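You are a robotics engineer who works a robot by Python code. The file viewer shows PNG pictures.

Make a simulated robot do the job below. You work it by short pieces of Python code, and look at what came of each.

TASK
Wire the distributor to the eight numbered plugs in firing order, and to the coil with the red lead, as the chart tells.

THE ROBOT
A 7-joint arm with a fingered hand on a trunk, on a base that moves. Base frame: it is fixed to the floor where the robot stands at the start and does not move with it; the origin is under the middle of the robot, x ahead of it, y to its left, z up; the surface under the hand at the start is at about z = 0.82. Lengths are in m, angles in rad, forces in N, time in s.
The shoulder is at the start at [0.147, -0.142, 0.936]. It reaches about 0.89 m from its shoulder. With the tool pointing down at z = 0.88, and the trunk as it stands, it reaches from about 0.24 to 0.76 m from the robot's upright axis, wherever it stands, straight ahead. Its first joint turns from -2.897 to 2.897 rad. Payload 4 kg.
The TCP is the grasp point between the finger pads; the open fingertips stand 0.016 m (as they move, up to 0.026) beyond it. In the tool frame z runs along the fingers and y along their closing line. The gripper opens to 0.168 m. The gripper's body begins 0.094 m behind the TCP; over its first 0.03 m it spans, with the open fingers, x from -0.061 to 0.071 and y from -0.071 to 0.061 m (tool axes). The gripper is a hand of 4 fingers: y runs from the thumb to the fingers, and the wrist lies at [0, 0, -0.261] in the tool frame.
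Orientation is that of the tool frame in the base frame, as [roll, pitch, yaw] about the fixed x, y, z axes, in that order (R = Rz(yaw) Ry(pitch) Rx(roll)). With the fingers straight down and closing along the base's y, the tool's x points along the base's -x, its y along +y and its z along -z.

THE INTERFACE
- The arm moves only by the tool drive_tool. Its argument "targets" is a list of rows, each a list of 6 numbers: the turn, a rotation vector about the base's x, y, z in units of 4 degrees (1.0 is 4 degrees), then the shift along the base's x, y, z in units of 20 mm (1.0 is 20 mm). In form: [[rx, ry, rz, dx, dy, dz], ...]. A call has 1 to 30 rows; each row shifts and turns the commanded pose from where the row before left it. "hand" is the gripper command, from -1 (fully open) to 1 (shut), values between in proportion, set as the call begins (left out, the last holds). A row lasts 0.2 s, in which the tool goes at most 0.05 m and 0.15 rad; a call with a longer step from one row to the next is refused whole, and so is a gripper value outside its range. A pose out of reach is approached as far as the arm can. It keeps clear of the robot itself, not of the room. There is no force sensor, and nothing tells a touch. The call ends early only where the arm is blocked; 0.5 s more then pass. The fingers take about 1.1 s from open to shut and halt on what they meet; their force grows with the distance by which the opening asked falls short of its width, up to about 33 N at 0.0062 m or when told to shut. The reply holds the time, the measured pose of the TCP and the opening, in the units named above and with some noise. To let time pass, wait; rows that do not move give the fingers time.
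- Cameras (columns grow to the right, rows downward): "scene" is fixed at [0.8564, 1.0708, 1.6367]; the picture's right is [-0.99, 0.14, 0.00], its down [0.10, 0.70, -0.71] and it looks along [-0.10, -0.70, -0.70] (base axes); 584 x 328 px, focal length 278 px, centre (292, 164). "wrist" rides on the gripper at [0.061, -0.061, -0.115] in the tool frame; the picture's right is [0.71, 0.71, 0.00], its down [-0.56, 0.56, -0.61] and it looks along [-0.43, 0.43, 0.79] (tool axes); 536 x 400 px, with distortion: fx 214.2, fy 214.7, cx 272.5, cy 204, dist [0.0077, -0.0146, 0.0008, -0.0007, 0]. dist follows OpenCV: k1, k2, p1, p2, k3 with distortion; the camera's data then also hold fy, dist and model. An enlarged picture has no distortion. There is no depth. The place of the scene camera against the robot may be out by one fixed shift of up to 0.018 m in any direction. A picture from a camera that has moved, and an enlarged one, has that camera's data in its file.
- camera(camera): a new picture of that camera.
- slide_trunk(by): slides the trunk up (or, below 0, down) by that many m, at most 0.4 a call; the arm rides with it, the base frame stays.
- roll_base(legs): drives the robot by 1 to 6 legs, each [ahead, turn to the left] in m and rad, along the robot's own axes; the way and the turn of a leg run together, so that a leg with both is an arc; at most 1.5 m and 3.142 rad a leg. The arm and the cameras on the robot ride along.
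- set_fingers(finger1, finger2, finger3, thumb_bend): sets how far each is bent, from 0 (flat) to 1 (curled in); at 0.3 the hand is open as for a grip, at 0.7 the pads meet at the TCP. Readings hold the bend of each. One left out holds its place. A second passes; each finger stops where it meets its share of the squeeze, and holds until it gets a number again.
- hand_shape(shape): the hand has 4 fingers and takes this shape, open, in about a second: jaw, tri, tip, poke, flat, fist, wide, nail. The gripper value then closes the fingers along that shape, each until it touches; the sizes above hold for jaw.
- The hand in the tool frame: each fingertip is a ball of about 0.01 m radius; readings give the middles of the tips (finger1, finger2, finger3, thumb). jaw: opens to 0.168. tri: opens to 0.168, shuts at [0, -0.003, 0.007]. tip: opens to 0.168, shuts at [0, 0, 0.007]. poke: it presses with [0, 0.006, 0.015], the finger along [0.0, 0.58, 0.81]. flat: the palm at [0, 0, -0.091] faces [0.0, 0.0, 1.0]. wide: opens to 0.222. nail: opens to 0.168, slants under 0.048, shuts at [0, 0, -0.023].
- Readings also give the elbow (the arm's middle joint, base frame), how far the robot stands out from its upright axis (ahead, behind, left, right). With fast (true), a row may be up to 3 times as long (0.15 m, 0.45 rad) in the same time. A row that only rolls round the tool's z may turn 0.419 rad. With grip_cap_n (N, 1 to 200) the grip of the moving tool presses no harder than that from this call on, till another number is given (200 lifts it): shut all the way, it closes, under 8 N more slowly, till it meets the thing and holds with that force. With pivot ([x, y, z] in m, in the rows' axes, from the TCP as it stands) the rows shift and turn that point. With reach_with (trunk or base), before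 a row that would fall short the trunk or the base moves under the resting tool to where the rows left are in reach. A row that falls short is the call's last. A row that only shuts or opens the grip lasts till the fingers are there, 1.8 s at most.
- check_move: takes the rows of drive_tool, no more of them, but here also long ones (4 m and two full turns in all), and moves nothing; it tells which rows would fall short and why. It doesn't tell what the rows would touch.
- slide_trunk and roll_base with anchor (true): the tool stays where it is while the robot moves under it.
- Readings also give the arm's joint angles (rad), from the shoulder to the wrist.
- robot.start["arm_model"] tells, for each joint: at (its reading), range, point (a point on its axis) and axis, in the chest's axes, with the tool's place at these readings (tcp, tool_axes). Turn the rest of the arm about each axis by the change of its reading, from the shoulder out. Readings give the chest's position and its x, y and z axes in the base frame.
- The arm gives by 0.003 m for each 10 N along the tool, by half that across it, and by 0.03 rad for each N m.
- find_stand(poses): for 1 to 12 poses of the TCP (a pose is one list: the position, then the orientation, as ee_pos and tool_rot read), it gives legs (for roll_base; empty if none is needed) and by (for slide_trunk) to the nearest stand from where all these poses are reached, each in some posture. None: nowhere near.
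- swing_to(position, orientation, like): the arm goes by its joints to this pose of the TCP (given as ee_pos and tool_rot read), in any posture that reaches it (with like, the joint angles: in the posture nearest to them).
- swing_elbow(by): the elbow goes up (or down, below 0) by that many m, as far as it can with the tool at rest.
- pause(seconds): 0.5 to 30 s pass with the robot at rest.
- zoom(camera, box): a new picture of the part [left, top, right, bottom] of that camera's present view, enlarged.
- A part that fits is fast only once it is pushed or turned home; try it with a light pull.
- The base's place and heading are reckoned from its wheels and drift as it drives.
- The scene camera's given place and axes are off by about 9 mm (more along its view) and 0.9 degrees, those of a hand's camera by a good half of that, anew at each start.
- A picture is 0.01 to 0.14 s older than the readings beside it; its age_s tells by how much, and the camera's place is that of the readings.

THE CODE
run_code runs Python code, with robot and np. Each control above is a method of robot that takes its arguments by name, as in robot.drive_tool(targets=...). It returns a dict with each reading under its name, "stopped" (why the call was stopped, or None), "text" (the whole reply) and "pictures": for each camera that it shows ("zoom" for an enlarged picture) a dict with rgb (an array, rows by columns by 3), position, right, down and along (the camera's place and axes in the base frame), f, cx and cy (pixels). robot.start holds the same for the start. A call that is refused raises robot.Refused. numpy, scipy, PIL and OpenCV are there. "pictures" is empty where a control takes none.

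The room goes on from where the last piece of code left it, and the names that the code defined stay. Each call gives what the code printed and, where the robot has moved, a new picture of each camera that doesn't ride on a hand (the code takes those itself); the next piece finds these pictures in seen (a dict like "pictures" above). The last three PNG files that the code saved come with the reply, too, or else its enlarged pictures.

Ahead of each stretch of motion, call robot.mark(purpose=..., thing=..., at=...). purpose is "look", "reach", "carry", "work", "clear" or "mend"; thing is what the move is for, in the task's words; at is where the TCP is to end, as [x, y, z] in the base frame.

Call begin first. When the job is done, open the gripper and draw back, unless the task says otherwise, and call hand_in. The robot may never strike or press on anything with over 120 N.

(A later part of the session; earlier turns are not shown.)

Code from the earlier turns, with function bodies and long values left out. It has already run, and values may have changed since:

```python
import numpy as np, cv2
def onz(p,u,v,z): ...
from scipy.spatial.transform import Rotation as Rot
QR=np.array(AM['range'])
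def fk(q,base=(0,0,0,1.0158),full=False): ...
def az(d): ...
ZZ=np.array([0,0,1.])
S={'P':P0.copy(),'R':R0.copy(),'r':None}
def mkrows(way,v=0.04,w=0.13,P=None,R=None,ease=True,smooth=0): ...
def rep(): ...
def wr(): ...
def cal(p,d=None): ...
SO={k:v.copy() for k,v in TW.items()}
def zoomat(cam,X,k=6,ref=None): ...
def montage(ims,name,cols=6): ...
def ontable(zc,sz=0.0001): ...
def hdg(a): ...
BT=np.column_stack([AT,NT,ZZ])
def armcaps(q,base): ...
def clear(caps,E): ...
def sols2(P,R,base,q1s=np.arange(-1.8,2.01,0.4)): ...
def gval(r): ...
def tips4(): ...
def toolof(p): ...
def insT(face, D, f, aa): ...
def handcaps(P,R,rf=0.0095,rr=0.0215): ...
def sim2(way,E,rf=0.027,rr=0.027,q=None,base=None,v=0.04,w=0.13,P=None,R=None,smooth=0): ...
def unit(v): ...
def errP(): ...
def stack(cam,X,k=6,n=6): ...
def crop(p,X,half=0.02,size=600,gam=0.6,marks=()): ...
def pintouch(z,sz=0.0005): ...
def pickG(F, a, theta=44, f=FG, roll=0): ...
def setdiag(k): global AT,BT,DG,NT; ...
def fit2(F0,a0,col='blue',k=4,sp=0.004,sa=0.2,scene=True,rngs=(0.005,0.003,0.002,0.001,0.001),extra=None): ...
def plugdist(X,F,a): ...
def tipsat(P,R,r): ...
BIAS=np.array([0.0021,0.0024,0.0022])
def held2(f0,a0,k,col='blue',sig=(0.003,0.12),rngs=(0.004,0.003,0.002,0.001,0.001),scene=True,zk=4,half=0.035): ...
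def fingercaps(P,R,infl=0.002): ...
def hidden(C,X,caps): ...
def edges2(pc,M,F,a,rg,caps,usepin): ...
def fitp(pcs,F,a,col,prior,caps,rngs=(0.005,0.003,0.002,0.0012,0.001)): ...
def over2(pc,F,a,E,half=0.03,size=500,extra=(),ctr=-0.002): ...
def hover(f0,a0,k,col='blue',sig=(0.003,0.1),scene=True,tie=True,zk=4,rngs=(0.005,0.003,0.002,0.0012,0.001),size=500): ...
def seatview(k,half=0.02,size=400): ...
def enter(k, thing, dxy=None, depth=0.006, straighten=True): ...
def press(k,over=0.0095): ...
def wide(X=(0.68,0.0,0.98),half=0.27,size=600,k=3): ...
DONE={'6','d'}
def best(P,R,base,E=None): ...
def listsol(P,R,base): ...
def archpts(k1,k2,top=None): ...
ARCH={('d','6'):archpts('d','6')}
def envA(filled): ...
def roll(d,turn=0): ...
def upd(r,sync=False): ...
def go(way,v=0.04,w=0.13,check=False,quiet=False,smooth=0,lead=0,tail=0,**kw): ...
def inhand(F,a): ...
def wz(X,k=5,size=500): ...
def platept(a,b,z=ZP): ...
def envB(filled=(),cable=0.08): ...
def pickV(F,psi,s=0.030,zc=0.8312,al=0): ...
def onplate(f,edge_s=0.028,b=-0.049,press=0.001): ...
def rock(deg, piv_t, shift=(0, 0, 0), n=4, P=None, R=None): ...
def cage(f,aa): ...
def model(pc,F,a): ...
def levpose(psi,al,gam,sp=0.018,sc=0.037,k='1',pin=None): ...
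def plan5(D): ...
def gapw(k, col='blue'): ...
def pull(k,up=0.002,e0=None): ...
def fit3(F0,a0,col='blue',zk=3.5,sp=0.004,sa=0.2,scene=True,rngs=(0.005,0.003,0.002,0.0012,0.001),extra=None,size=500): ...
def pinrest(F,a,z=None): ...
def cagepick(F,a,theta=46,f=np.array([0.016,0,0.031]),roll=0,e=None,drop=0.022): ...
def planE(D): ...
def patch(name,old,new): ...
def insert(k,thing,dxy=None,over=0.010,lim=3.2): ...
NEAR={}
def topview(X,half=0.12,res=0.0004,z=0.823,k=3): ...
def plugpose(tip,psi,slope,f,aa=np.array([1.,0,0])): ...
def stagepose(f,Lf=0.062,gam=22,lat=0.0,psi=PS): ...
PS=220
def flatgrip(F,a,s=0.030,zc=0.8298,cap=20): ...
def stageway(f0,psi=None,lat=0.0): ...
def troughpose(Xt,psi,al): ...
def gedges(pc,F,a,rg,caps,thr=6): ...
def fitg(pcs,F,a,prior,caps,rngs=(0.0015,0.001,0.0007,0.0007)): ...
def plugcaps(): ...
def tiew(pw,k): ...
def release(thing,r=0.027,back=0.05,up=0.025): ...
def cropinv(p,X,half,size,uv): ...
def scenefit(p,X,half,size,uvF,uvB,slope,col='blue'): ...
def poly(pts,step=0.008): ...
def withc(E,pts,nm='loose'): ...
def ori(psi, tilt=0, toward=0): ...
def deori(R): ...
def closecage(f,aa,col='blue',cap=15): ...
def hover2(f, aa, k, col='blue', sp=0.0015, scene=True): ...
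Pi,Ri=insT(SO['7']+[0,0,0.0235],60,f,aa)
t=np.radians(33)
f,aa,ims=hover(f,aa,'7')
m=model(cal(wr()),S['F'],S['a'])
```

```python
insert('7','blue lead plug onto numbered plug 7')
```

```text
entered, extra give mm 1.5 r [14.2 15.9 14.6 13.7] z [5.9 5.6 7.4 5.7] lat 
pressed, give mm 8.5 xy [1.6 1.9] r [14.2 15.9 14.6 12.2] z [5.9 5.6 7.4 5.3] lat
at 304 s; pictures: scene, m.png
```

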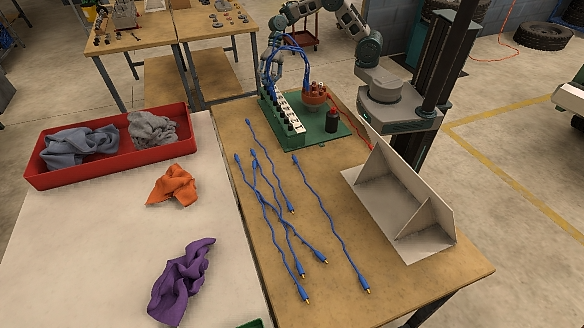

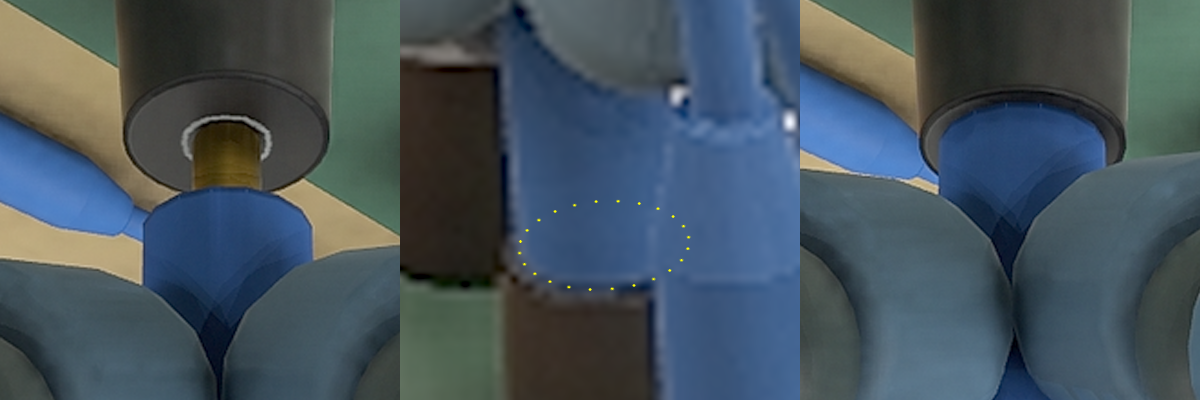

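```python
pull('7'); i1=gapw('7'); i2=seatview('7')
montage([i1,i2],'m.png',2)
print(PS,NEAR)
```

```text
pull, err z mm 1.1 r [14.2 15.9 14.6 12.2] z [5.9 5.6 7.4 5.3] lat 
220 {'C': (array([0.7281, 0.2189, 0.8277]), array([ 0.1389, -0.9903, -0.0005])), 'D': (array([0.7996, 0.2233, 0.8277]), array([ 0.1932, -0.9812, -0.0005])), 'E': (array([0.9002, 0.1501, 0.8277]), array([ 0.2566, -0.9665, -0.0005])), 'F': (array([0.894 , 0.2222, 0.8277]), array([-0.072 , -0.9974, -0.0004])), 'G': (array([0.9683, 0.1775, 0.8277]), array([ 0.2014, -0.9795, -0.0001])), 'H': (array([ 0.9135, -0.0769,  0.8277]), array([ 0.228 , -0.9737, -0.0004]))}
at 305 s; pictures: scene, m.png
```

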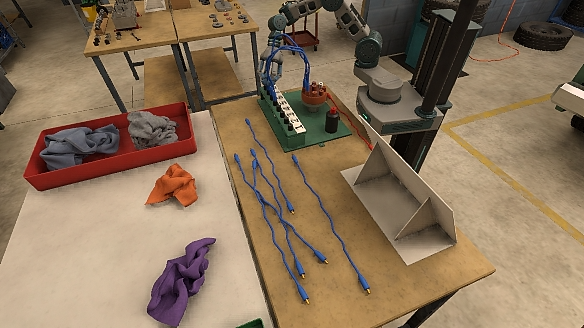

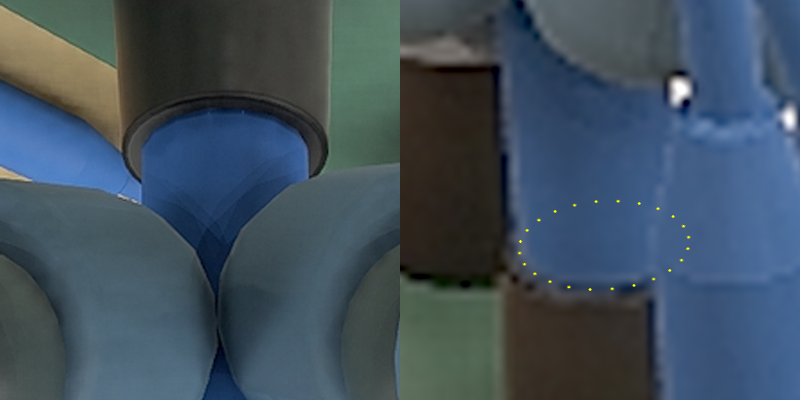

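```python
DONE.add('7'); ARCH[('f','7')]=archpts('f','7'); EA=envA(DONE)
release('blue lead plug on numbered plug 7')
pS=stack('scene',np.array([0.7,-0.1,1.08]),k=3,n=2); pW=wr()
mk=np.concatenate(list(ARCH.values()))
montage([crop(pS,np.array([0.7,-0.1,1.08]),half=0.2,size=800,gam=0.9,marks=mk),pW['rgb']],'m.png',2)
```

```text
t 307.8 pos [ 0.7633 -0.2103  1.0069] err mm [1.2 2.2 2. ] deg [-0.13 -0.31 -0.04] q [ 1.31 -0.73  0.58  1.44 -1.02  0.88 -1.49] base [ 0.2093 -0.      0.0025  1.1045] bend [0.62, 0.62, 0.62, 0.62]
at 308 s; pictures: scene, m.png
```

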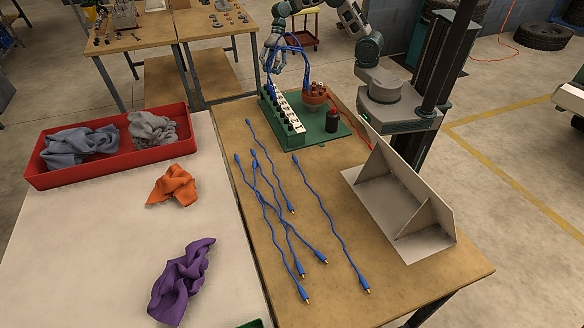

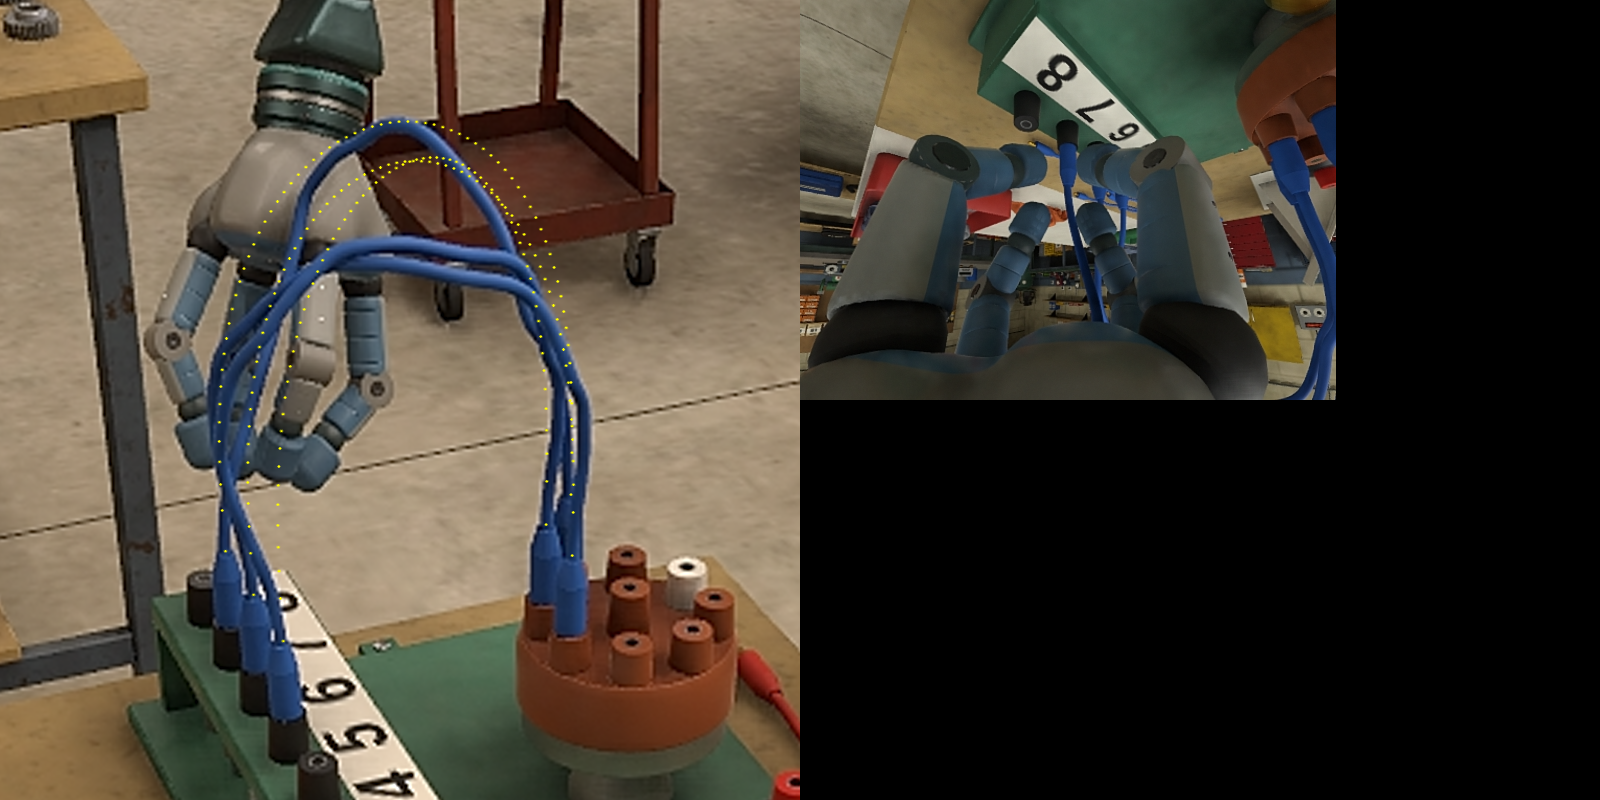

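```python
ARCH[('d','6')]=archpts('d','6',top=0.175); ARCH[('e','5')]=archpts('e','5',top=0.175); EA=envA(DONE)
print(S['r']['text'])
FH,aH=NEAR['H']; Pk,Rk=pickV(FH,hdg(aH),s=0.03,zc=0.8298)
def scan(P,R,base,E=None,top=3):
    E=E or EA; o=[]
    for q in sols2(P,R,base,np.arange(-2.0,2.21,0.2)):
        m=np.min(np.minimum(q-QR[:,0],QR[:,1]-q)[:6]); c=clear(armcaps(q,base),E); o.append('%.1f:m%.2f c%.0f %s/%s'%(q[0],m,c[0]*1000,c[1],c[2]))
    return o
for bx in (0.21,0.26):
    for cz in (1.104,1.2,1.3):
        print(bx,cz,scan(Pk,Rk,(bx,0,0,cz)))
```

```text
t: 307.8
ee_pos: [0.7633, -0.2103, 1.0069]
tool_rot: [2.691, 0.373, -3.007]
finger_gap: 0.0341
shape: jaw
bend: [0.62, 0.62, 0.62, 0.62]
fingertips: [[0.0274, 0.0, 0.0071], [0.0006, 0.0272, 0.007], [-0.0266, -0.0001, 0.0083], [-0.0003, -0.0259, 0.0058]]
joint angles: [1.307, -0.726, 0.583, 1.445, -1.016, 0.878, -1.492]
elbow: [0.4581, -0.255, 1.3053]
joints allow a turn about the tool's z of: [4.712, -2.094]
trunk travel left (down, up): [-0.589, 0.001]
robot x, y, heading: [0.2095, 0.0015, 0.002]
stands out: [0.617, 0.255, 0.267, 0.426]
chest position: [0.2093, -0.0, 1.1045]
chest axes: [[1.0, 0.0025, 0.0], [-0.0025, 1.0, 0.0001], [0.0, -0.0001, 1.0]]
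0.21 1.104 ['-0.8:m0.53 c32 fore/arche', '-0.6:m0.91 c36 fore/arche', '-0.4:m1.01 c38 fore/arche', '-0.2:m1.07 c36 fore/arche', '-0.0:m1.10 c32 fore/arche', '0.2:m1.09 c25 fore/arche', '0.4:m1.06 c13 fore/arche', '0.6:m0.99 c-3 fore/arche', '0.8:m0.86 c-28 fore/arche']
0.21 1.2 ['-0.6:m0.74 c46 fore/arche', '-0.4:m0.85 c51 j5/arche', '-0.2:m0.91 c53 j5/arche', '-0.0:m0.94 c53 j5/arche', '0.2:m0.94 c51 fore/arche', '0.4:m0.90 c41 fore/arche', '0.6:m0.83 c24 fore/arche', '0.8:m0.70 c-5 fore/arche']
0.21 1.3 ['-0.4:m0.50 c53 j5/arche', '-0.2:m0.58 c56 j5/arche', '-0.0:m0.61 c57 j5/arche', '0.2:m0.61 c55 j5/arche', '0.4:m0.56 c50 fore/arche', '0.6:m0.46 c26 fore/arche']
0.26 1.104 ['-1.0:m0.80 c44 fore/arche', '-0.8:m1.00 c45 link1/tcoil', '-0.6:m1.10 c20 link1/tcoil', '-0.4:m1.05 c6 link1/tcoil', '-0.2:m0.95 c9 link1/tcoil', '-0.0:m0.90 c28 link1/tcoil', '0.2:m0.91 c14 link1/tb', '0.4:m0.96 c6 link1/ta', '0.6:m1.07 c14 link1/ta', '0.8:m1.08 c12 fore/arche', '1.0:m0.98 c-11 fore/arche', '1.2:m0.71 c-39 fore/arche']
0.26 1.2 ['-1.0:m0.65 c49 j5/arche', '-0.8:m0.84 c56 j5/arche', '-0.6:m0.95 c60 j5/arche', '-0.4:m1.02 c63 j5/arche', '-0.2:m1.02 c64 j5/arche', '-0.0:m0.97 c64 j5/arche', '0.2:m0.98 c62 j5/arche', '0.4:m1.04 c59 j5/arche', '0.6:m1.01 c55 j5/arche', '0.8:m0.93 c43 fore/arche', '1.0:m0.81 c19 fore/arche', '1.2:m0.53 c-27 fore/arche']
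0.26 1.3 ['-0.8:m0.48 c56 j5/arche', '-0.6:m0.62 c64 j5/arche', '-0.4:m0.70 c68 j5/arche', '-0.2:m0.74 c71 j5/arche', '-0.0:m0.76 c71 j5/arche', '0.2:m0.76 c70 j5/arche', '0.4:m0.74 c66 j5/arche', '0.6:m0.69 c61 j5/arche', '0.8:m0.60 c53 j5/arche', '1.0:m0.43 c18 fore/arche']
at 308 s; pictures: none, as the robot has not moved
```

```python
def flatfit(key,col='blue'):
    F0,a0=NEAR[key]; p=stack('scene',F0-0.015*a0,n=3); pc=cal(p)
    F,a,info,_=fitp([pc],F0,a0,col,lambda F,a:np.r_[(F-F0)/0.01,(a-a0)/0.3,ontable(0.8277)(F,a)],[],(0.005,0.003,0.002,0.001))
    print(key,F,'heading %.1f'%hdg(a),info); NEAR[key]=(F,a); return over2(pc,F,a,None,half=0.06,size=400,ctr=-0.025)
montage([flatfit(k) for k in 'HCEFG'],'m.png',3)
FH,aH=NEAR['H']; Pk,Rk=pickV(FH,hdg(aH),s=0.03,zc=0.8298); print(deori(S['R']),Pk)
way=[(np.array([0.755,-0.245,1.10]),ori(240,35,40),0.04),(np.array([0.78,-0.21,1.22]),ori(248,42,20),0.045),(np.array([0.81,-0.08,1.25]),ori(260,42,0),0.045),(np.array([0.86,0.02,1.14]),ori(272,28,-15),0.045),(np.array([0.90,-0.01,0.98]),ori(281,8,-20),0.045),(Pk-BIAS+[0,0,0.04],Rk,0.03)]
for i in range(1,len(way)+1): sim2(way[:i],EA,rf=0.028,rr=0.028)
go(way,check=True,smooth=1)
```

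```text
H [ 0.913  -0.0751  0.8277] heading 283.6 [(105, 0.24)]
C [0.7296 0.2189 0.8277] heading 281.3 [(112, 0.18)]
E [0.9    0.1501 0.8277] heading 284.8 [(110, 0.23)]
F [0.8943 0.2223 0.8277] heading 267.4 [(105, 0.17)]
G [0.9695 0.1718 0.8277] heading 284.0 [(110, 0.21)]
(np.float64(237.6), np.float64(33.0), np.float64(61.3)) [ 0.906  -0.0459  0.8363]
rows 2 unreached 0 margin 0.40 skel 0.51 arm (0.132, 'j6', 'archf') hand (0.0306, 'tip2', 'P7', array([ 0.761, -0.217,  1.017])) q [ 1.39 -0.73  0.38  1.43 -1.07  0.88 -1.49]
rows 5 unreached 0 margin 0.41 skel 0.51 arm (0.132, 'j6', 'archf') hand (0.0207, 'prox2', 'archf', array([ 0.768, -0.227,  1.163])) q [ 1.35 -0.83  0.13  1.37 -0.93  0.88 -1.54]
rows 8 unreached 0 margin 0.41 skel 0.456 arm (0.087, 'link1', 'cap') hand (0.0208, 'prox2', 'archf', array([ 0.768, -0.227,  1.163])) q [ 0.83 -1.08 -0.21  1.64  0.3   0.97 -2.24]
rows 11 unreached 0 margin 0.40 skel 0.406 arm (0.053, 'link1', 'ta') hand (0.0209, 'prox2', 'archf', array([ 0.768, -0.226,  1.164])) q [ 0.48 -0.99  0.15  1.51  0.67  1.01 -2.53]
rows 14 unreached 0 margin 0.40 skel 0.403 arm (0.054, 'link1', 'ta') hand (0.0209, 'prox2', 'archf', array([ 0.768, -0.226,  1.165])) q [ 0.54 -0.75  0.62  1.29  0.17  1.11 -2.49]
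rows 15 unreached 0 margin 0.40 skel 0.404 arm (0.02, 'fore', 'arche') hand (0.0217, 'prox2', 'archf', array([ 0.769, -0.225,  1.169])) q [ 0.55 -0.62  0.89  1.19 -0.    1.07 -2.52]
21 every row is in reach
fingertips at the last pose, as now bent (base frame): [[0.892, -0.068, 0.87], [0.883, -0.031, 0.869], [0.92, -0.022, 0.869], [0.928, -0.059, 0.871]]
at 308 s; pictures: scene, m.png
```

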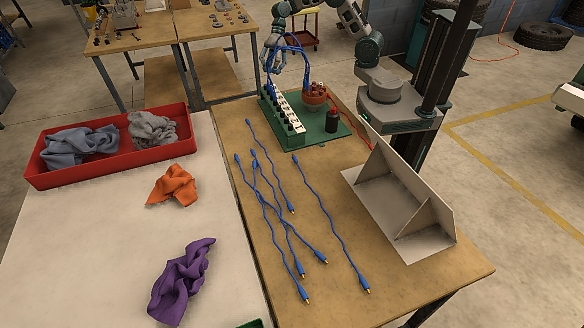

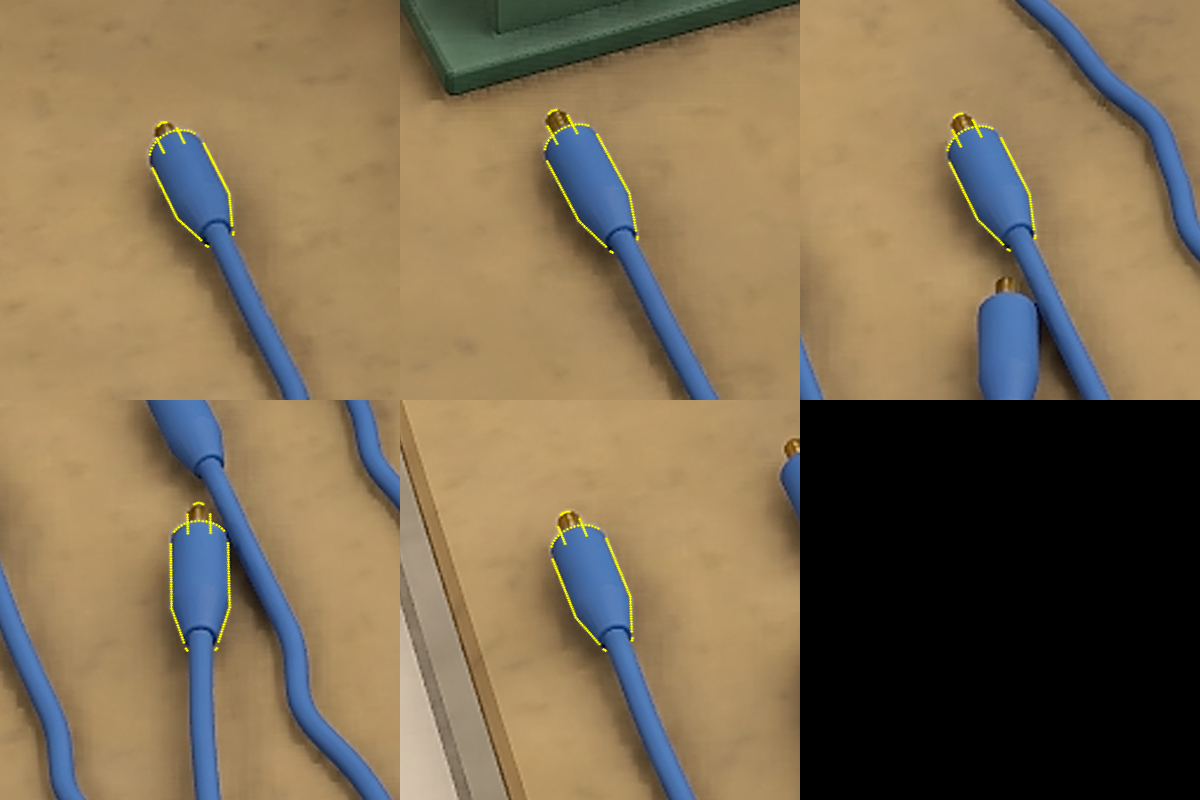

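```python
def simj(q0,q1_,E,r=0.028,base=None):
    base=base or S['base']; wa=(9,); wh=(9,); o=[]
    for t in np.linspace(0,1,25):
        q=q0+(q1_-q0)*t; P,R=fk(q,base)[:2]; o.append(P)
        c=clear(armcaps(q,base),E); wa=min(wa,(round(c[0],3),)+c[1:]); c=clear(handcaps(P,R,r,r),E); wh=min(wh,(round(c[0],3),)+c[1:])
    print('arm',wa,'hand',wh); return np.array(o)
way=[(np.array([0.745,-0.255,1.10]),ori(240,35,40),0.04),(np.array([0.765,-0.235,1.22]),ori(248,42,20),0.045),(np.array([0.80,-0.12,1.265]),ori(258,42,0),0.045),(np.array([0.83,-0.01,1.23]),ori(266,38,-10),0.045)]
qa=sim2(way,EA,rf=0.028,rr=0.028,smooth=1)
Ph=Pk+[0,0,0.075]
qb=[q for q in sols2(Ph,Rk,S['base'],[-0.3])][0]; print(qb)
o=simj(qa,qb,EA); print(o[::4])
```

```text
rows 9 unreached 0 margin 0.40 skel 0.394 arm (0.05, 'link1', 'ta') hand (0.0351, 'tip2', 'archf', array([ 0.759, -0.221,  1.024])) q [ 0.41 -0.94 -0.13  1.59  0.82  0.99 -2.6 ]
[-0.3     0.4995  0.8     1.2105 -0.0001  1.1312 -2.7899]
arm (0.045, 'link1', 'tcoil') hand (0.073, 'prox2', 'plate')
[[ 0.83   -0.01    1.23  ]
 [ 0.8697 -0.0015  1.1893]
 [ 0.9014 -0.0013  1.1412]
 [ 0.9226 -0.0079  1.0874]
 [ 0.931  -0.0193  1.0299]
 [ 0.9255 -0.0329  0.9705]
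 [ 0.906  -0.0459  0.9113]]
at 308 s; pictures: none, as the robot has not moved
```

```python
def rpy(R): return [float(x) for x in Rot.from_matrix(R).as_euler('xyz')]
robot.mark(purpose='reach',thing='next blue lead, for plug 4 and tower b',at=list(map(float,Pk)))
go(way,smooth=1,hand=gval(0.029),quiet=True)
Ph=Pk+[0,0,0.06]; qb=sols2(Ph,Rk,S['base'],[-0.3])[0]; simj(S['q'],qb,EA)
r=robot.swing_to(position=list(map(float,Ph)),orientation=rpy(Rk),like=list(map(float,qb))); upd(r); S['P']=Ph.copy(); S['R']=Rk.copy(); rep(); print(r['stopped'])
FH,aH,ims=fit3(FH,aH,extra=ontable(0.8277,0.0005)); montage(ims,'m.png',2)
```

```text
arm (0.045, 'link1', 'tcoil') hand (0.066, 'prox2', 'plate')
t 313.4 pos [ 0.9059 -0.0468  0.8971] err mm [-0.1 -0.9  0.8] deg [-0.16  0.06  0.13] q [-0.25  0.44  0.81  1.25  0.    1.08 -2.78] base [0.209  0.0004 0.0025 1.1062] bend [0.61, 0.61, 0.61, 0.61]
None
F [ 0.9122 -0.0724  0.8276] heading 284.1 slope -0.0 cone z 0.8276 [(117, 0.08), (104, 0.63)]
at 313 s; pictures: scene, m.png
```

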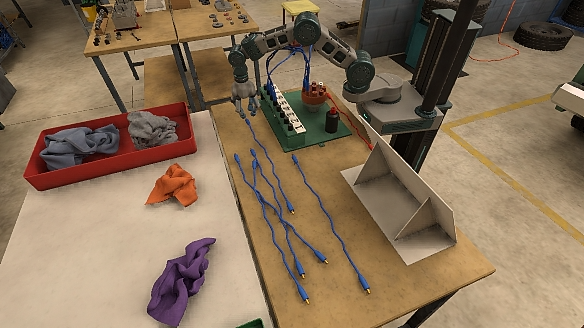

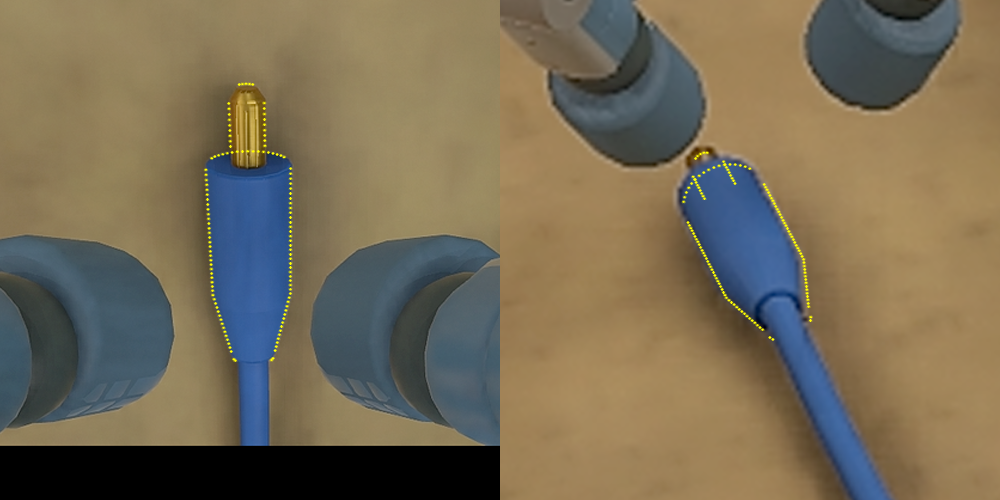

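```python
def tiltway(F,a,z=0.868,al=54,psi=None,dx=(0,0,0)):
    p0=hdg(a); psi=psi or p0; X0=np.array(F)-0.043*a; X0[2]=0.83; X1=X0*[1,1,0]+[0,0,z]+dx+0.008*a; o=[]
    for tz,ta,v in ((0.5,0.0,0.012),(0.9,0.25,0.02),(1.1,0.6,0.02),(1,1,0.02)):
        X=X0+(X1-X0)*min(tz,1)*np.array([1,1,0])+ZZ*(z-0.83)*tz; o.append(troughpose(X,p0+(psi-p0)*ta,al*ta)+(v,))
    return o
Pk,Rk=pickV(FH,hdg(aH),s=0.03,zc=0.8298)
qk=sim2([(Pk,Rk)],EA,rf=0.029,rr=0.029)
for psi in (284,290):
    w_=tiltway(FH,aH,psi=psi); sim2(w_,EA,rf=0.02,rr=0.024,q=qk,P=Pk,R=Rk)
print(robot.check_move(targets=mkrows([(Pk,Rk)]+tiltway(FH,aH))[0])['text'])
```

```text
rows 2 unreached 0 margin 0.22 skel 0.288 arm (0.04, 'fore', 'arche') hand (0.0572, 'prox2', 'plate', array([ 0.905, -0.044,  0.859])) q [-0.26  0.44  0.92  1.28 -0.    0.94 -2.78]
rows 9 unreached 0 margin 0.02 skel 0.203 arm (0.041, 'fore', 'arche') hand (0.0612, 'prox2', 'plate', array([ 0.906, -0.046,  0.882])) q [-0.53  0.2   1.11  1.28  1.13  0.47 -2.97]
rows 9 unreached 0 margin 0.00 skel 0.207 arm (0.041, 'fore', 'arche') hand (0.0516, 'lobe', 'plate', array([ 0.904, -0.041,  0.882])) q [-0.55  0.24  1.02  1.47  1.03  0.34 -2.93]
every row is in reach
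fingertips at the last pose, as now bent (base frame): [[0.889, -0.063, 0.895], [0.883, -0.04, 0.862], [0.922, -0.03, 0.862], [0.928, -0.053, 0.894]]
at 313 s; pictures: scene
```

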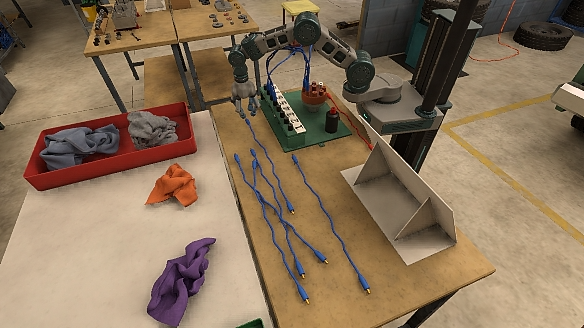

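```python
f0=flatgrip(FH,aH); print(f0)
w_=tiltway(FH,aH,psi=279); e=errP(); w_=[(P-e*[1,1,0],R,v) for P,R,v in w_]
robot.mark(purpose='carry',thing='blue lead plug, tilting the hand for the pressing grip',at=list(map(float,w_[-1][0])))
go(w_,smooth=1,w=0.14); print(tips4())
pW=zoomat('wrist',S['Pm'],k=2.2); montage([pW['rgb'],wide(S['Pm'],half=0.08,k=6,size=500)],'m.png',2)
```

```text
resid [-0.6  1.3  2.1] r [28.8 28.3 27.8 28.2] z [7.  6.2 6.6 6.6] lat [ 0.1  0.4 -0.3  0.3] zW [0.8315 0.8322 0.8317 0.8318]
r [22.1 15.5 16.  20.8] z [5.1 5.9 6.1 5.7] lat [-0.1 -0.5  0.2  0. ] zW [0.8322 0.8314 0.8312 0.8316]
[0.0312 0.     0.0102]
t 319.0 pos [ 0.9044 -0.041   0.8821] err mm [ 0.1  0.  -0.3] deg [ 0.23  0.11 -0.22] q [-0.35 -0.04  1.2   1.11  1.25  0.6  -3.01] base [ 0.2086 -0.0001  0.0025  1.1068] bend [0.65, 0.67, 0.68, 0.64]
r [20.8 15.5 14.9 20.3] z [6.3 5.9 5.6 5.3] lat [-0.1 -0.5  0.3 -0.4] zW [0.8903 0.8695 0.8701 0.8903]
at 319 s; pictures: scene, m.png
```

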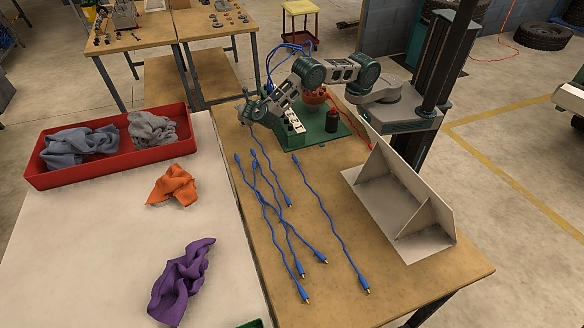

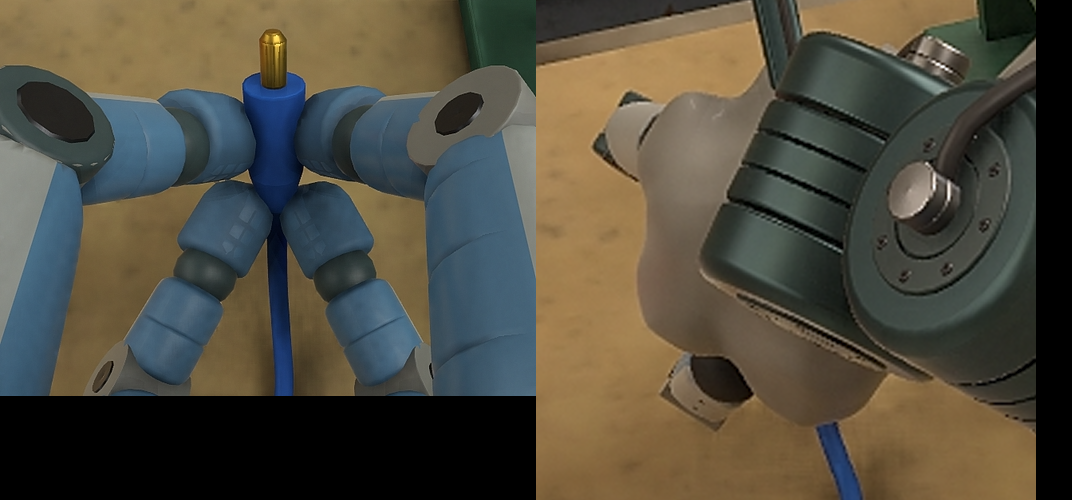

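```python
t=np.radians(88)
f,aa,ims=hover(np.array([0.029,0,0.010]),np.array([np.sin(t),0,np.cos(t)]),None,sig=(0.004,0.2),scene=False); cage(f,aa); print(S['F'],S['a']); montage(ims,'m.png',2)
```

```text
face [32.   0.9  7.7] skew 0.5 theta 94.6 [(50, 0.03)] r [20.8 15.5 14.9 20.3] z [6.3 5.9 5.6 5.3] lat 
front s 17.3 off -3.3 lat 14.6; rear s 42.7 off -5.4 lat 10.5; 
[ 0.9062 -0.0662  0.9033] [ 0.0738 -0.5181  0.8521]
at 319 s; pictures: m.png
```

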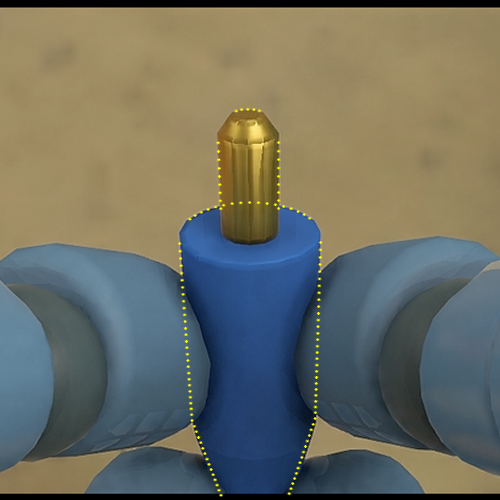

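```python
robot.mark(purpose='work',thing='blue lead plug, settling it into the pressing grip',at=list(map(float,S['Pm'])))
r=robot.set_fingers(finger2=0.63,finger3=0.63); upd(r); print(tips4())
pW=zoomat('wrist',S['Pm'],k=2.2); montage([pW['rgb']],'m.png',2)
```

```text
r [20.8 25.1 24.1 19. ] z [6.3 4.5 4.8 4.9] lat [-0.1  0.3 -0.1  0.3] zW [0.8892 0.8642 0.8645 0.8891]
at 320 s; pictures: scene, m.png
```

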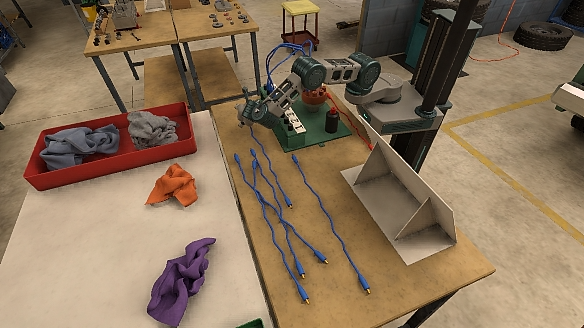

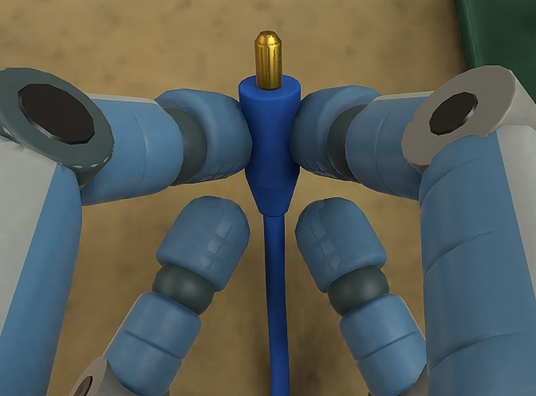

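```python
f,aa,ims=hover(f,aa,None,sig=(0.004,0.2),scene=False); cage(f,aa); print(S['F'],S['a']); montage(ims,'m.png',2)
```

```text
face [31.1  0.9  7.9] skew -0.3 theta 92.4 [(54, 0.06)] r [20.8 25.1 24.1 19. ] z [6.3 4.5 4.8 4.9] lat 
front s 16.8 off -3.0 lat 13.9; rear s 48.2 off -5.3 lat 17.5; 
[ 0.9073 -0.0666  0.902 ] [ 0.091  -0.5477  0.8317]
at 320 s; pictures: m.png
```

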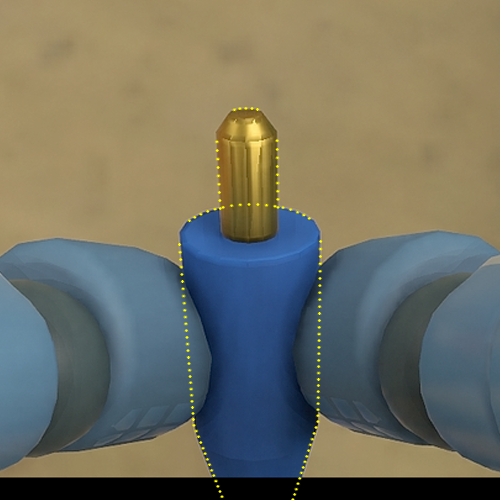

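```python
r=robot.drive_tool(targets=[[0.0]*6]*2,grip_cap_n=6); upd(r); print(tips4())
pW=zoomat('wrist',S['Pm'],k=2.2); montage([pW['rgb']],'m.png',2)
```

```text
r [22.1 24.3 24.1 19.6] z [5.8 4.5 4.8 5.5] lat [ 0.4 -0.1 -0.1 -0.2] zW [0.89   0.8644 0.8645 0.8888]
at 321 s; pictures: scene, m.png
```

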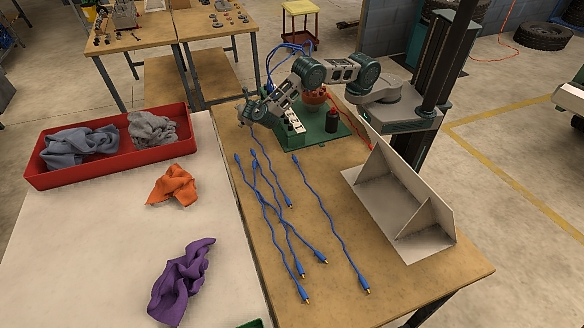

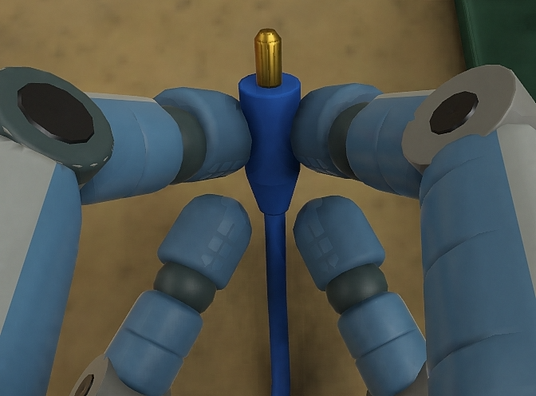

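```python
r=robot.drive_tool(targets=[[0.0]*6]*2,grip_cap_n=2); upd(r); print(tips4(),r['bend'])
pW=zoomat('wrist',S['Pm'],k=2.2)
f,aa,ims=hover(f,aa,None,sig=(0.004,0.3),scene=False); cage(f,aa); montage([pW['rgb']]+ims,'m.png',2)
```

```text
r [22.1 24.3 24.1 20.9] z [5.8 4.5 4.8 4.8] lat [ 0.4 -0.1 -0.1  0.3] zW [0.89   0.8644 0.8645 0.8902] [0.64, 0.63, 0.64, 0.63]

face [31.9  0.8  8.7] skew -0.2 theta 90.5 [(63, 0.07)] r [22.1 24.3 24.1 20.9] z [5.8 4.5 4.8 4.8] lat 
front s 16.7 off -3.6 lat 15.2; rear s 49.0 off -4.5 lat 17.1;
at 322 s; pictures: scene, m.png
```

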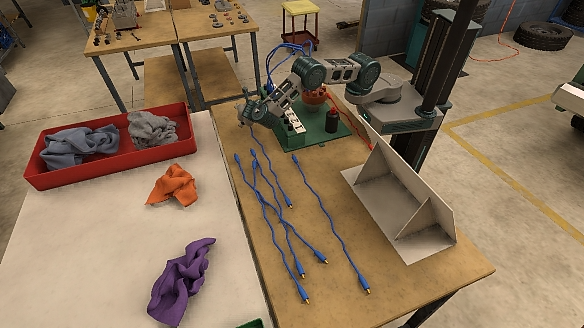

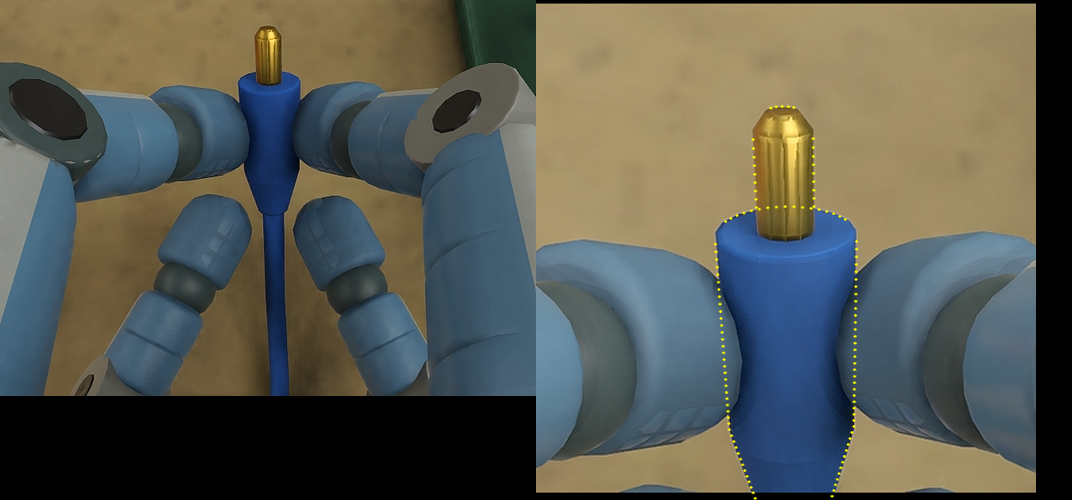

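```python
r=robot.set_fingers(finger1=0.637,thumb_bend=0.637); upd(r); print(tips4(),r['bend'])
pW=zoomat('wrist',S['Pm'],k=2.2); montage([pW['rgb']],'m.png',2)
```

```text
r [25.7 23.1 22.8 24.6] z [7.5 5.3 5.4 6.3] lat [ 0.3  0.  -0.3  0.3] zW [0.8911 0.8647 0.8649 0.8915] [0.62, 0.64, 0.64, 0.62]
at 323 s; pictures: scene, m.png
```

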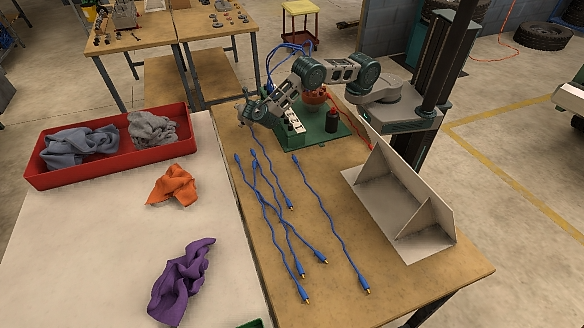

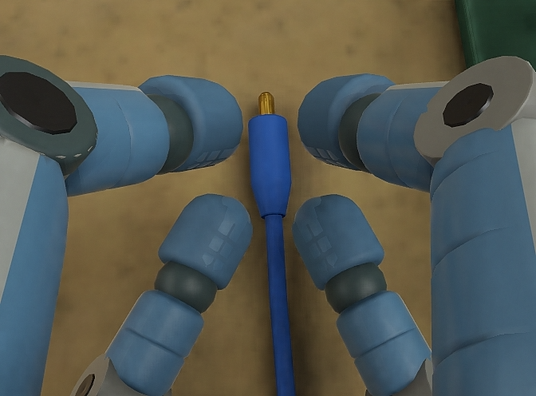

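```python
pW=wr(); pc=cal(pW)
pZ=zoomat('wrist',S['Pm'],k=2.2); pz=cal(pZ)
F0=onz(pz,268,122,0.8277); B0=onz(pz,272,212,0.8277); print(F0,B0)
FH,aH,ims=fit3(F0,unit(F0-B0),extra=ontable(0.8277,0.0003),scene=False,sp=0.008)
montage(ims+[wide((0.85,0.25,0.83),half=0.3,k=2.5,size=700)],'m.png',2)
```

```text
[ 0.9154 -0.0909  0.8277] [ 0.9067 -0.051   0.8277]
F [ 0.9156 -0.0904  0.8277] heading 283.2 slope 0.0 cone z 0.8277 [(116, 0.03)]
at 323 s; pictures: m.png
```

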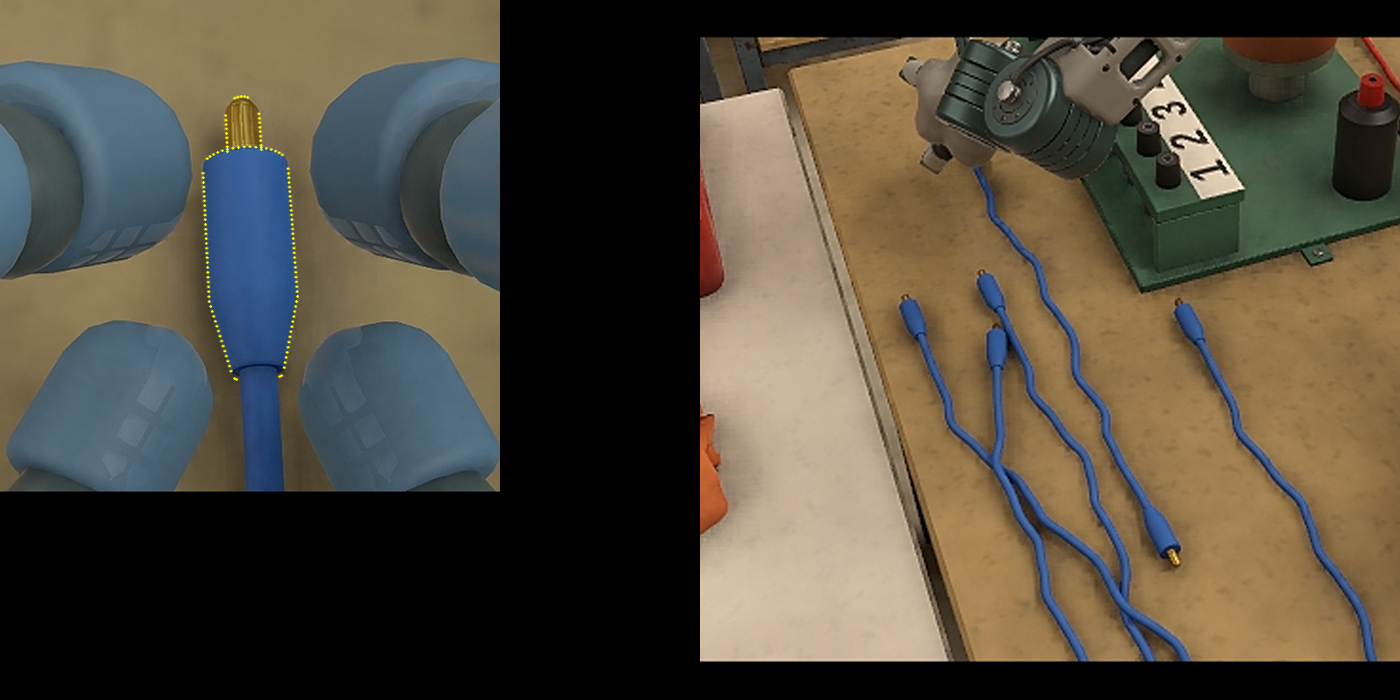

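```python
def stage2(f0,k,psi,ahead=0.066,zax=0.930,lat=0.0):
    R=ori(psi); Fs=SO[k]+az(psi)*ahead+az(psi+90)*lat; Fs[2]=zax; return Fs-R@(BT@f0),R,Fs
Pk,Rk=pickV(FH,hdg(aH),s=0.03,zc=0.8298)
w0=[(S['P']+[0,-0.003,0.012],ori(280,38,280),0.02),(Pk+[0,0,0.045],ori(282,10,282),0.02),(Pk+[0,0,0.03],Rk,0.015)]
q=sim2(w0+[(Pk,Rk)],EA,rf=0.029,rr=0.029)
f0=np.array([0.031,0,0.0102])
for psi in (205,210,215):
    Ps,Rs,Fs=stage2(f0,'3',psi,lat=0.002); print(psi,Ps,clear(handcaps(Ps,Rs,0.0155,0.021),EA),clear(handcaps(Ps-[0,0,0.006],Rs,0.026,0.026),EA),clear(handcaps(Ps-[0,0,0.006],Rs,0.018,0.043),EA))
Ps,Rs,Fs=stage2(f0,'3',208,lat=0.002)
wS=[(Pk+[0,0,0.02],Rk,0.012),(np.array([0.895,-0.04,0.91]),ori(274),0.03),(np.array([0.84,0.015,0.965]),ori(248),0.035),(np.array([0.76,0.04,0.975]),ori(220),0.035),(Ps+[0,0,0.022],Rs,0.03),(Ps,Rs,0.011)]
sim2(wS,EA,rf=0.0155,rr=0.021,q=q,P=Pk,R=Rk,smooth=1)
for i in range(2,len(wS)+1): sim2(wS[:i],EA,rf=0.0155,rr=0.021,q=q,P=Pk,R=Rk)
```

```text
rows 9 unreached 0 margin 0.01 skel 0.22 arm (0.028, 'fore', 'arche') hand (0.0575, 'prox2', 'plate', array([ 0.909, -0.061,  0.865])) q [-0.06  0.22  0.91  1.3  -0.    0.93 -2.74]
205 [0.7176 0.0168 0.9402] (0.003005294813349803, 'tip2', 't3') (0.0014172240742919475, 'tip2', 't3') (0.0017826485938387746, 'tip2', 't3')
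210 [0.7191 0.0141 0.9402] (0.003024038911027975, 'tip2', 't3') (0.0015362802063366727, 'tip2', 't3') (0.001538646645920596, 'tip2', 't3')
215 [0.7209 0.0117 0.9402] (0.003179433831358089, 'tip2', 't3') (0.0014465378998732327, 'tip3', 't4') (0.0014191961741618873, 'tip2', 't3')
rows 12 unreached 0 margin 0.27 skel 0.266 arm (0.033, 'fore', 'arche') hand (0.003, 'tip2', 't3', array([0.718, 0.015, 0.94 ])) q [-0.43  0.62  0.11  2.18 -0.    0.85 -1.45]
rows 3 unreached 0 margin 0.27 skel 0.311 arm (0.03, 'fore', 'arche') hand (0.0586, 'prox1', 'plate', array([ 0.902, -0.051,  0.883])) q [-0.12  0.25  0.71  1.38  0.    1.05 -2.55]
rows 6 unreached 0 margin 0.27 skel 0.287 arm (0.03, 'fore', 'arche') hand (0.0316, 'cam', 'arche', array([0.84 , 0.015, 0.965])) q [-0.28  0.35  0.44  1.63  0.    1.08 -2.05]
rows 10 unreached 0 margin 0.27 skel 0.267 arm (0.03, 'fore', 'arche') hand (0.0059, 'cam', 'arche', array([0.807, 0.025, 0.969])) q [-0.43  0.51  0.17  1.96 -0.    1.   -1.57]
rows 11 unreached 0 margin 0.27 skel 0.267 arm (0.03, 'fore', 'arche') hand (0.0052, 'cam', 'arche', array([0.816, 0.023, 0.968])) q [-0.43  0.61  0.07  2.15 -0.    0.93 -1.45]
rows 12 unreached 0 margin 0.27 skel 0.266 arm (0.03, 'fore', 'arche') hand (0.003, 'tip2', 't3', array([0.718, 0.015, 0.94 ])) q [-0.43  0.62  0.11  2.18 -0.    0.85 -1.45]
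at 323 s; pictures: none, as the robot has not moved
```

```python
OFF=np.array([-0.001,0.003,0.0]); BIAS[:]=0
robot.mark(purpose='mend',thing='blue lead plug that slipped onto the table',at=list(map(float,Pk)))
go(w0,smooth=1,w=0.14,hand=gval(0.029),grip_cap_n=20)
FH,aH,ims=fit3(FH,aH,extra=ontable(0.8277,0.0005),scene=False); montage(ims,'m.png',2)
Pk,Rk=pickV(FH,hdg(aH),s=0.03,zc=0.8298)
Ps,Rs,Fs=stage2(f0,'3',208,ahead=0.069,lat=0.002); Ps=Ps+OFF
wS=[(Pk+[0,0,0.02],Rk,0.012),(np.array([0.895,-0.03,0.91]),ori(274),0.03),(np.array([0.845,0.04,0.965]),ori(246),0.035),(np.array([0.765,0.05,0.975]),ori(218),0.035),(Ps+[0,0,0.022],Rs,0.03),(Ps,Rs,0.011)]
sim2(wS,EA,rf=0.0155,rr=0.021,P=Pk,R=Rk,smooth=1); sim2(wS[:4],EA,rf=0.0155,rr=0.021,P=Pk,R=Rk,smooth=1)
```

```text
t 325.3 pos [ 0.9075 -0.0599  0.8672] err mm [-1.3  1.3  0.9] deg [-0.08 -0.13  0.04] q [-0.05  0.2   0.84  1.31  0.    0.99 -2.74] base [ 0.2087 -0.0004  0.0026  1.1068] bend [0.61, 0.61, 0.61, 0.6]
F [ 0.915  -0.0897  0.8275] heading 283.3 slope -0.0 cone z 0.8275 [(116, 0.03)]
rows 12 unreached 0 margin 0.27 skel 0.268 arm (0.033, 'fore', 'arche') hand (0.0056, 'tip3', 't3', array([0.715, 0.017, 0.94 ])) q [-0.41  0.59  0.1   2.2  -0.    0.84 -1.44]
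rows 10 unreached 0 margin 0.27 skel 0.268 arm (0.033, 'fore', 'arche') hand (0.0252, 'cam', 'arche', array([0.821, 0.043, 0.968])) q [-0.42  0.47  0.19  1.95  0.    1.01 -1.5 ]
at 325 s; pictures: scene, m.png
```

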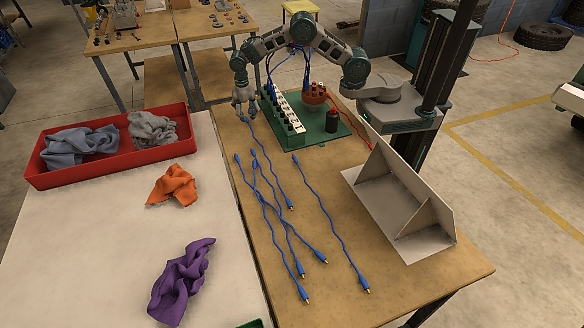

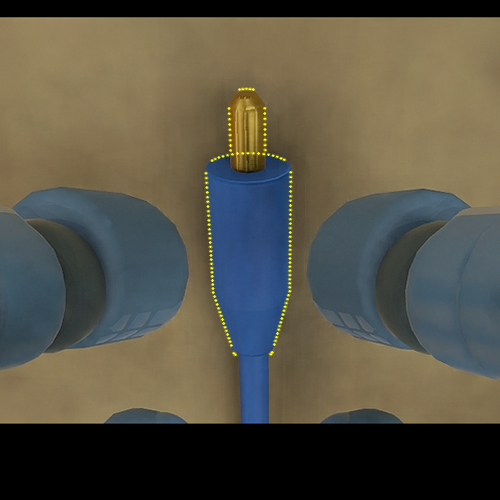

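```python
f0=flatgrip(FH,aH,zc=0.8288); print(f0)
Ps,Rs,Fs=stage2(f0,'3',208,ahead=0.069,lat=0.002); Ps=Ps+OFF; e=errP()*[1,1,0]
wS=[(S['P']+[0,0,0.02],Rk,0.012),(np.array([0.895,-0.03,0.91]),ori(274),0.03),(np.array([0.845,0.04,0.965]),ori(246),0.035),(np.array([0.765,0.05,0.975]),ori(218),0.035),(Ps-e+[0,0,0.022],Rs,0.03),(Ps-e,Rs,0.011)]
robot.mark(purpose='carry',thing='blue lead, propped on tower 3 for the pressing grip',at=list(map(float,Ps)))
go(wS,smooth=1,w=0.14); print(tips4(),np.round((S['Pm']-Ps)*1000,1))
pW=zoomat('wrist',S['Pm'],k=2.2); montage([pW['rgb'],wide(SO['3'],half=0.07,k=6,size=500),wide((0.8,0.2,0.86),half=0.28,k=2.5,size=500)],'m.png',3)
```

```text
resid [-0.  -1.8  2.9] r [28.3 28.3 27.6 28.7] z [5.6 5.7 6.8 6.2] lat [-0.1  0.6  0.5  0.1] zW [0.8326 0.8324 0.8314 0.8321]
r [21.3 16.9 17.2 19.6] z [5.4 4.7 4.6 4.8] lat [-0.1 -0.8 -0.3  0.2] zW [0.8303 0.8309 0.8311 0.831 ]
[0.029  0.     0.0102]
t 332.3 pos [0.7123 0.0162 0.9422] err mm [-0.6  1.   2. ] deg [-0.02  0.25  0.06] q [-0.39  0.56  0.08  2.21 -0.    0.86 -1.44] base [ 0.2078 -0.0002  0.0026  1.1046] bend [0.65, 0.67, 0.67, 0.63]
r [21.3 16.9 16.6 19.8] z [5.4 4.7 5.3 3.2] lat [-0.1 -0.8  0.3  0.2] zW [0.9369 0.9375 0.9368 0.939 ] [-0.8  0.4  2. ]
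at 332 s; pictures: scene, m.png
```

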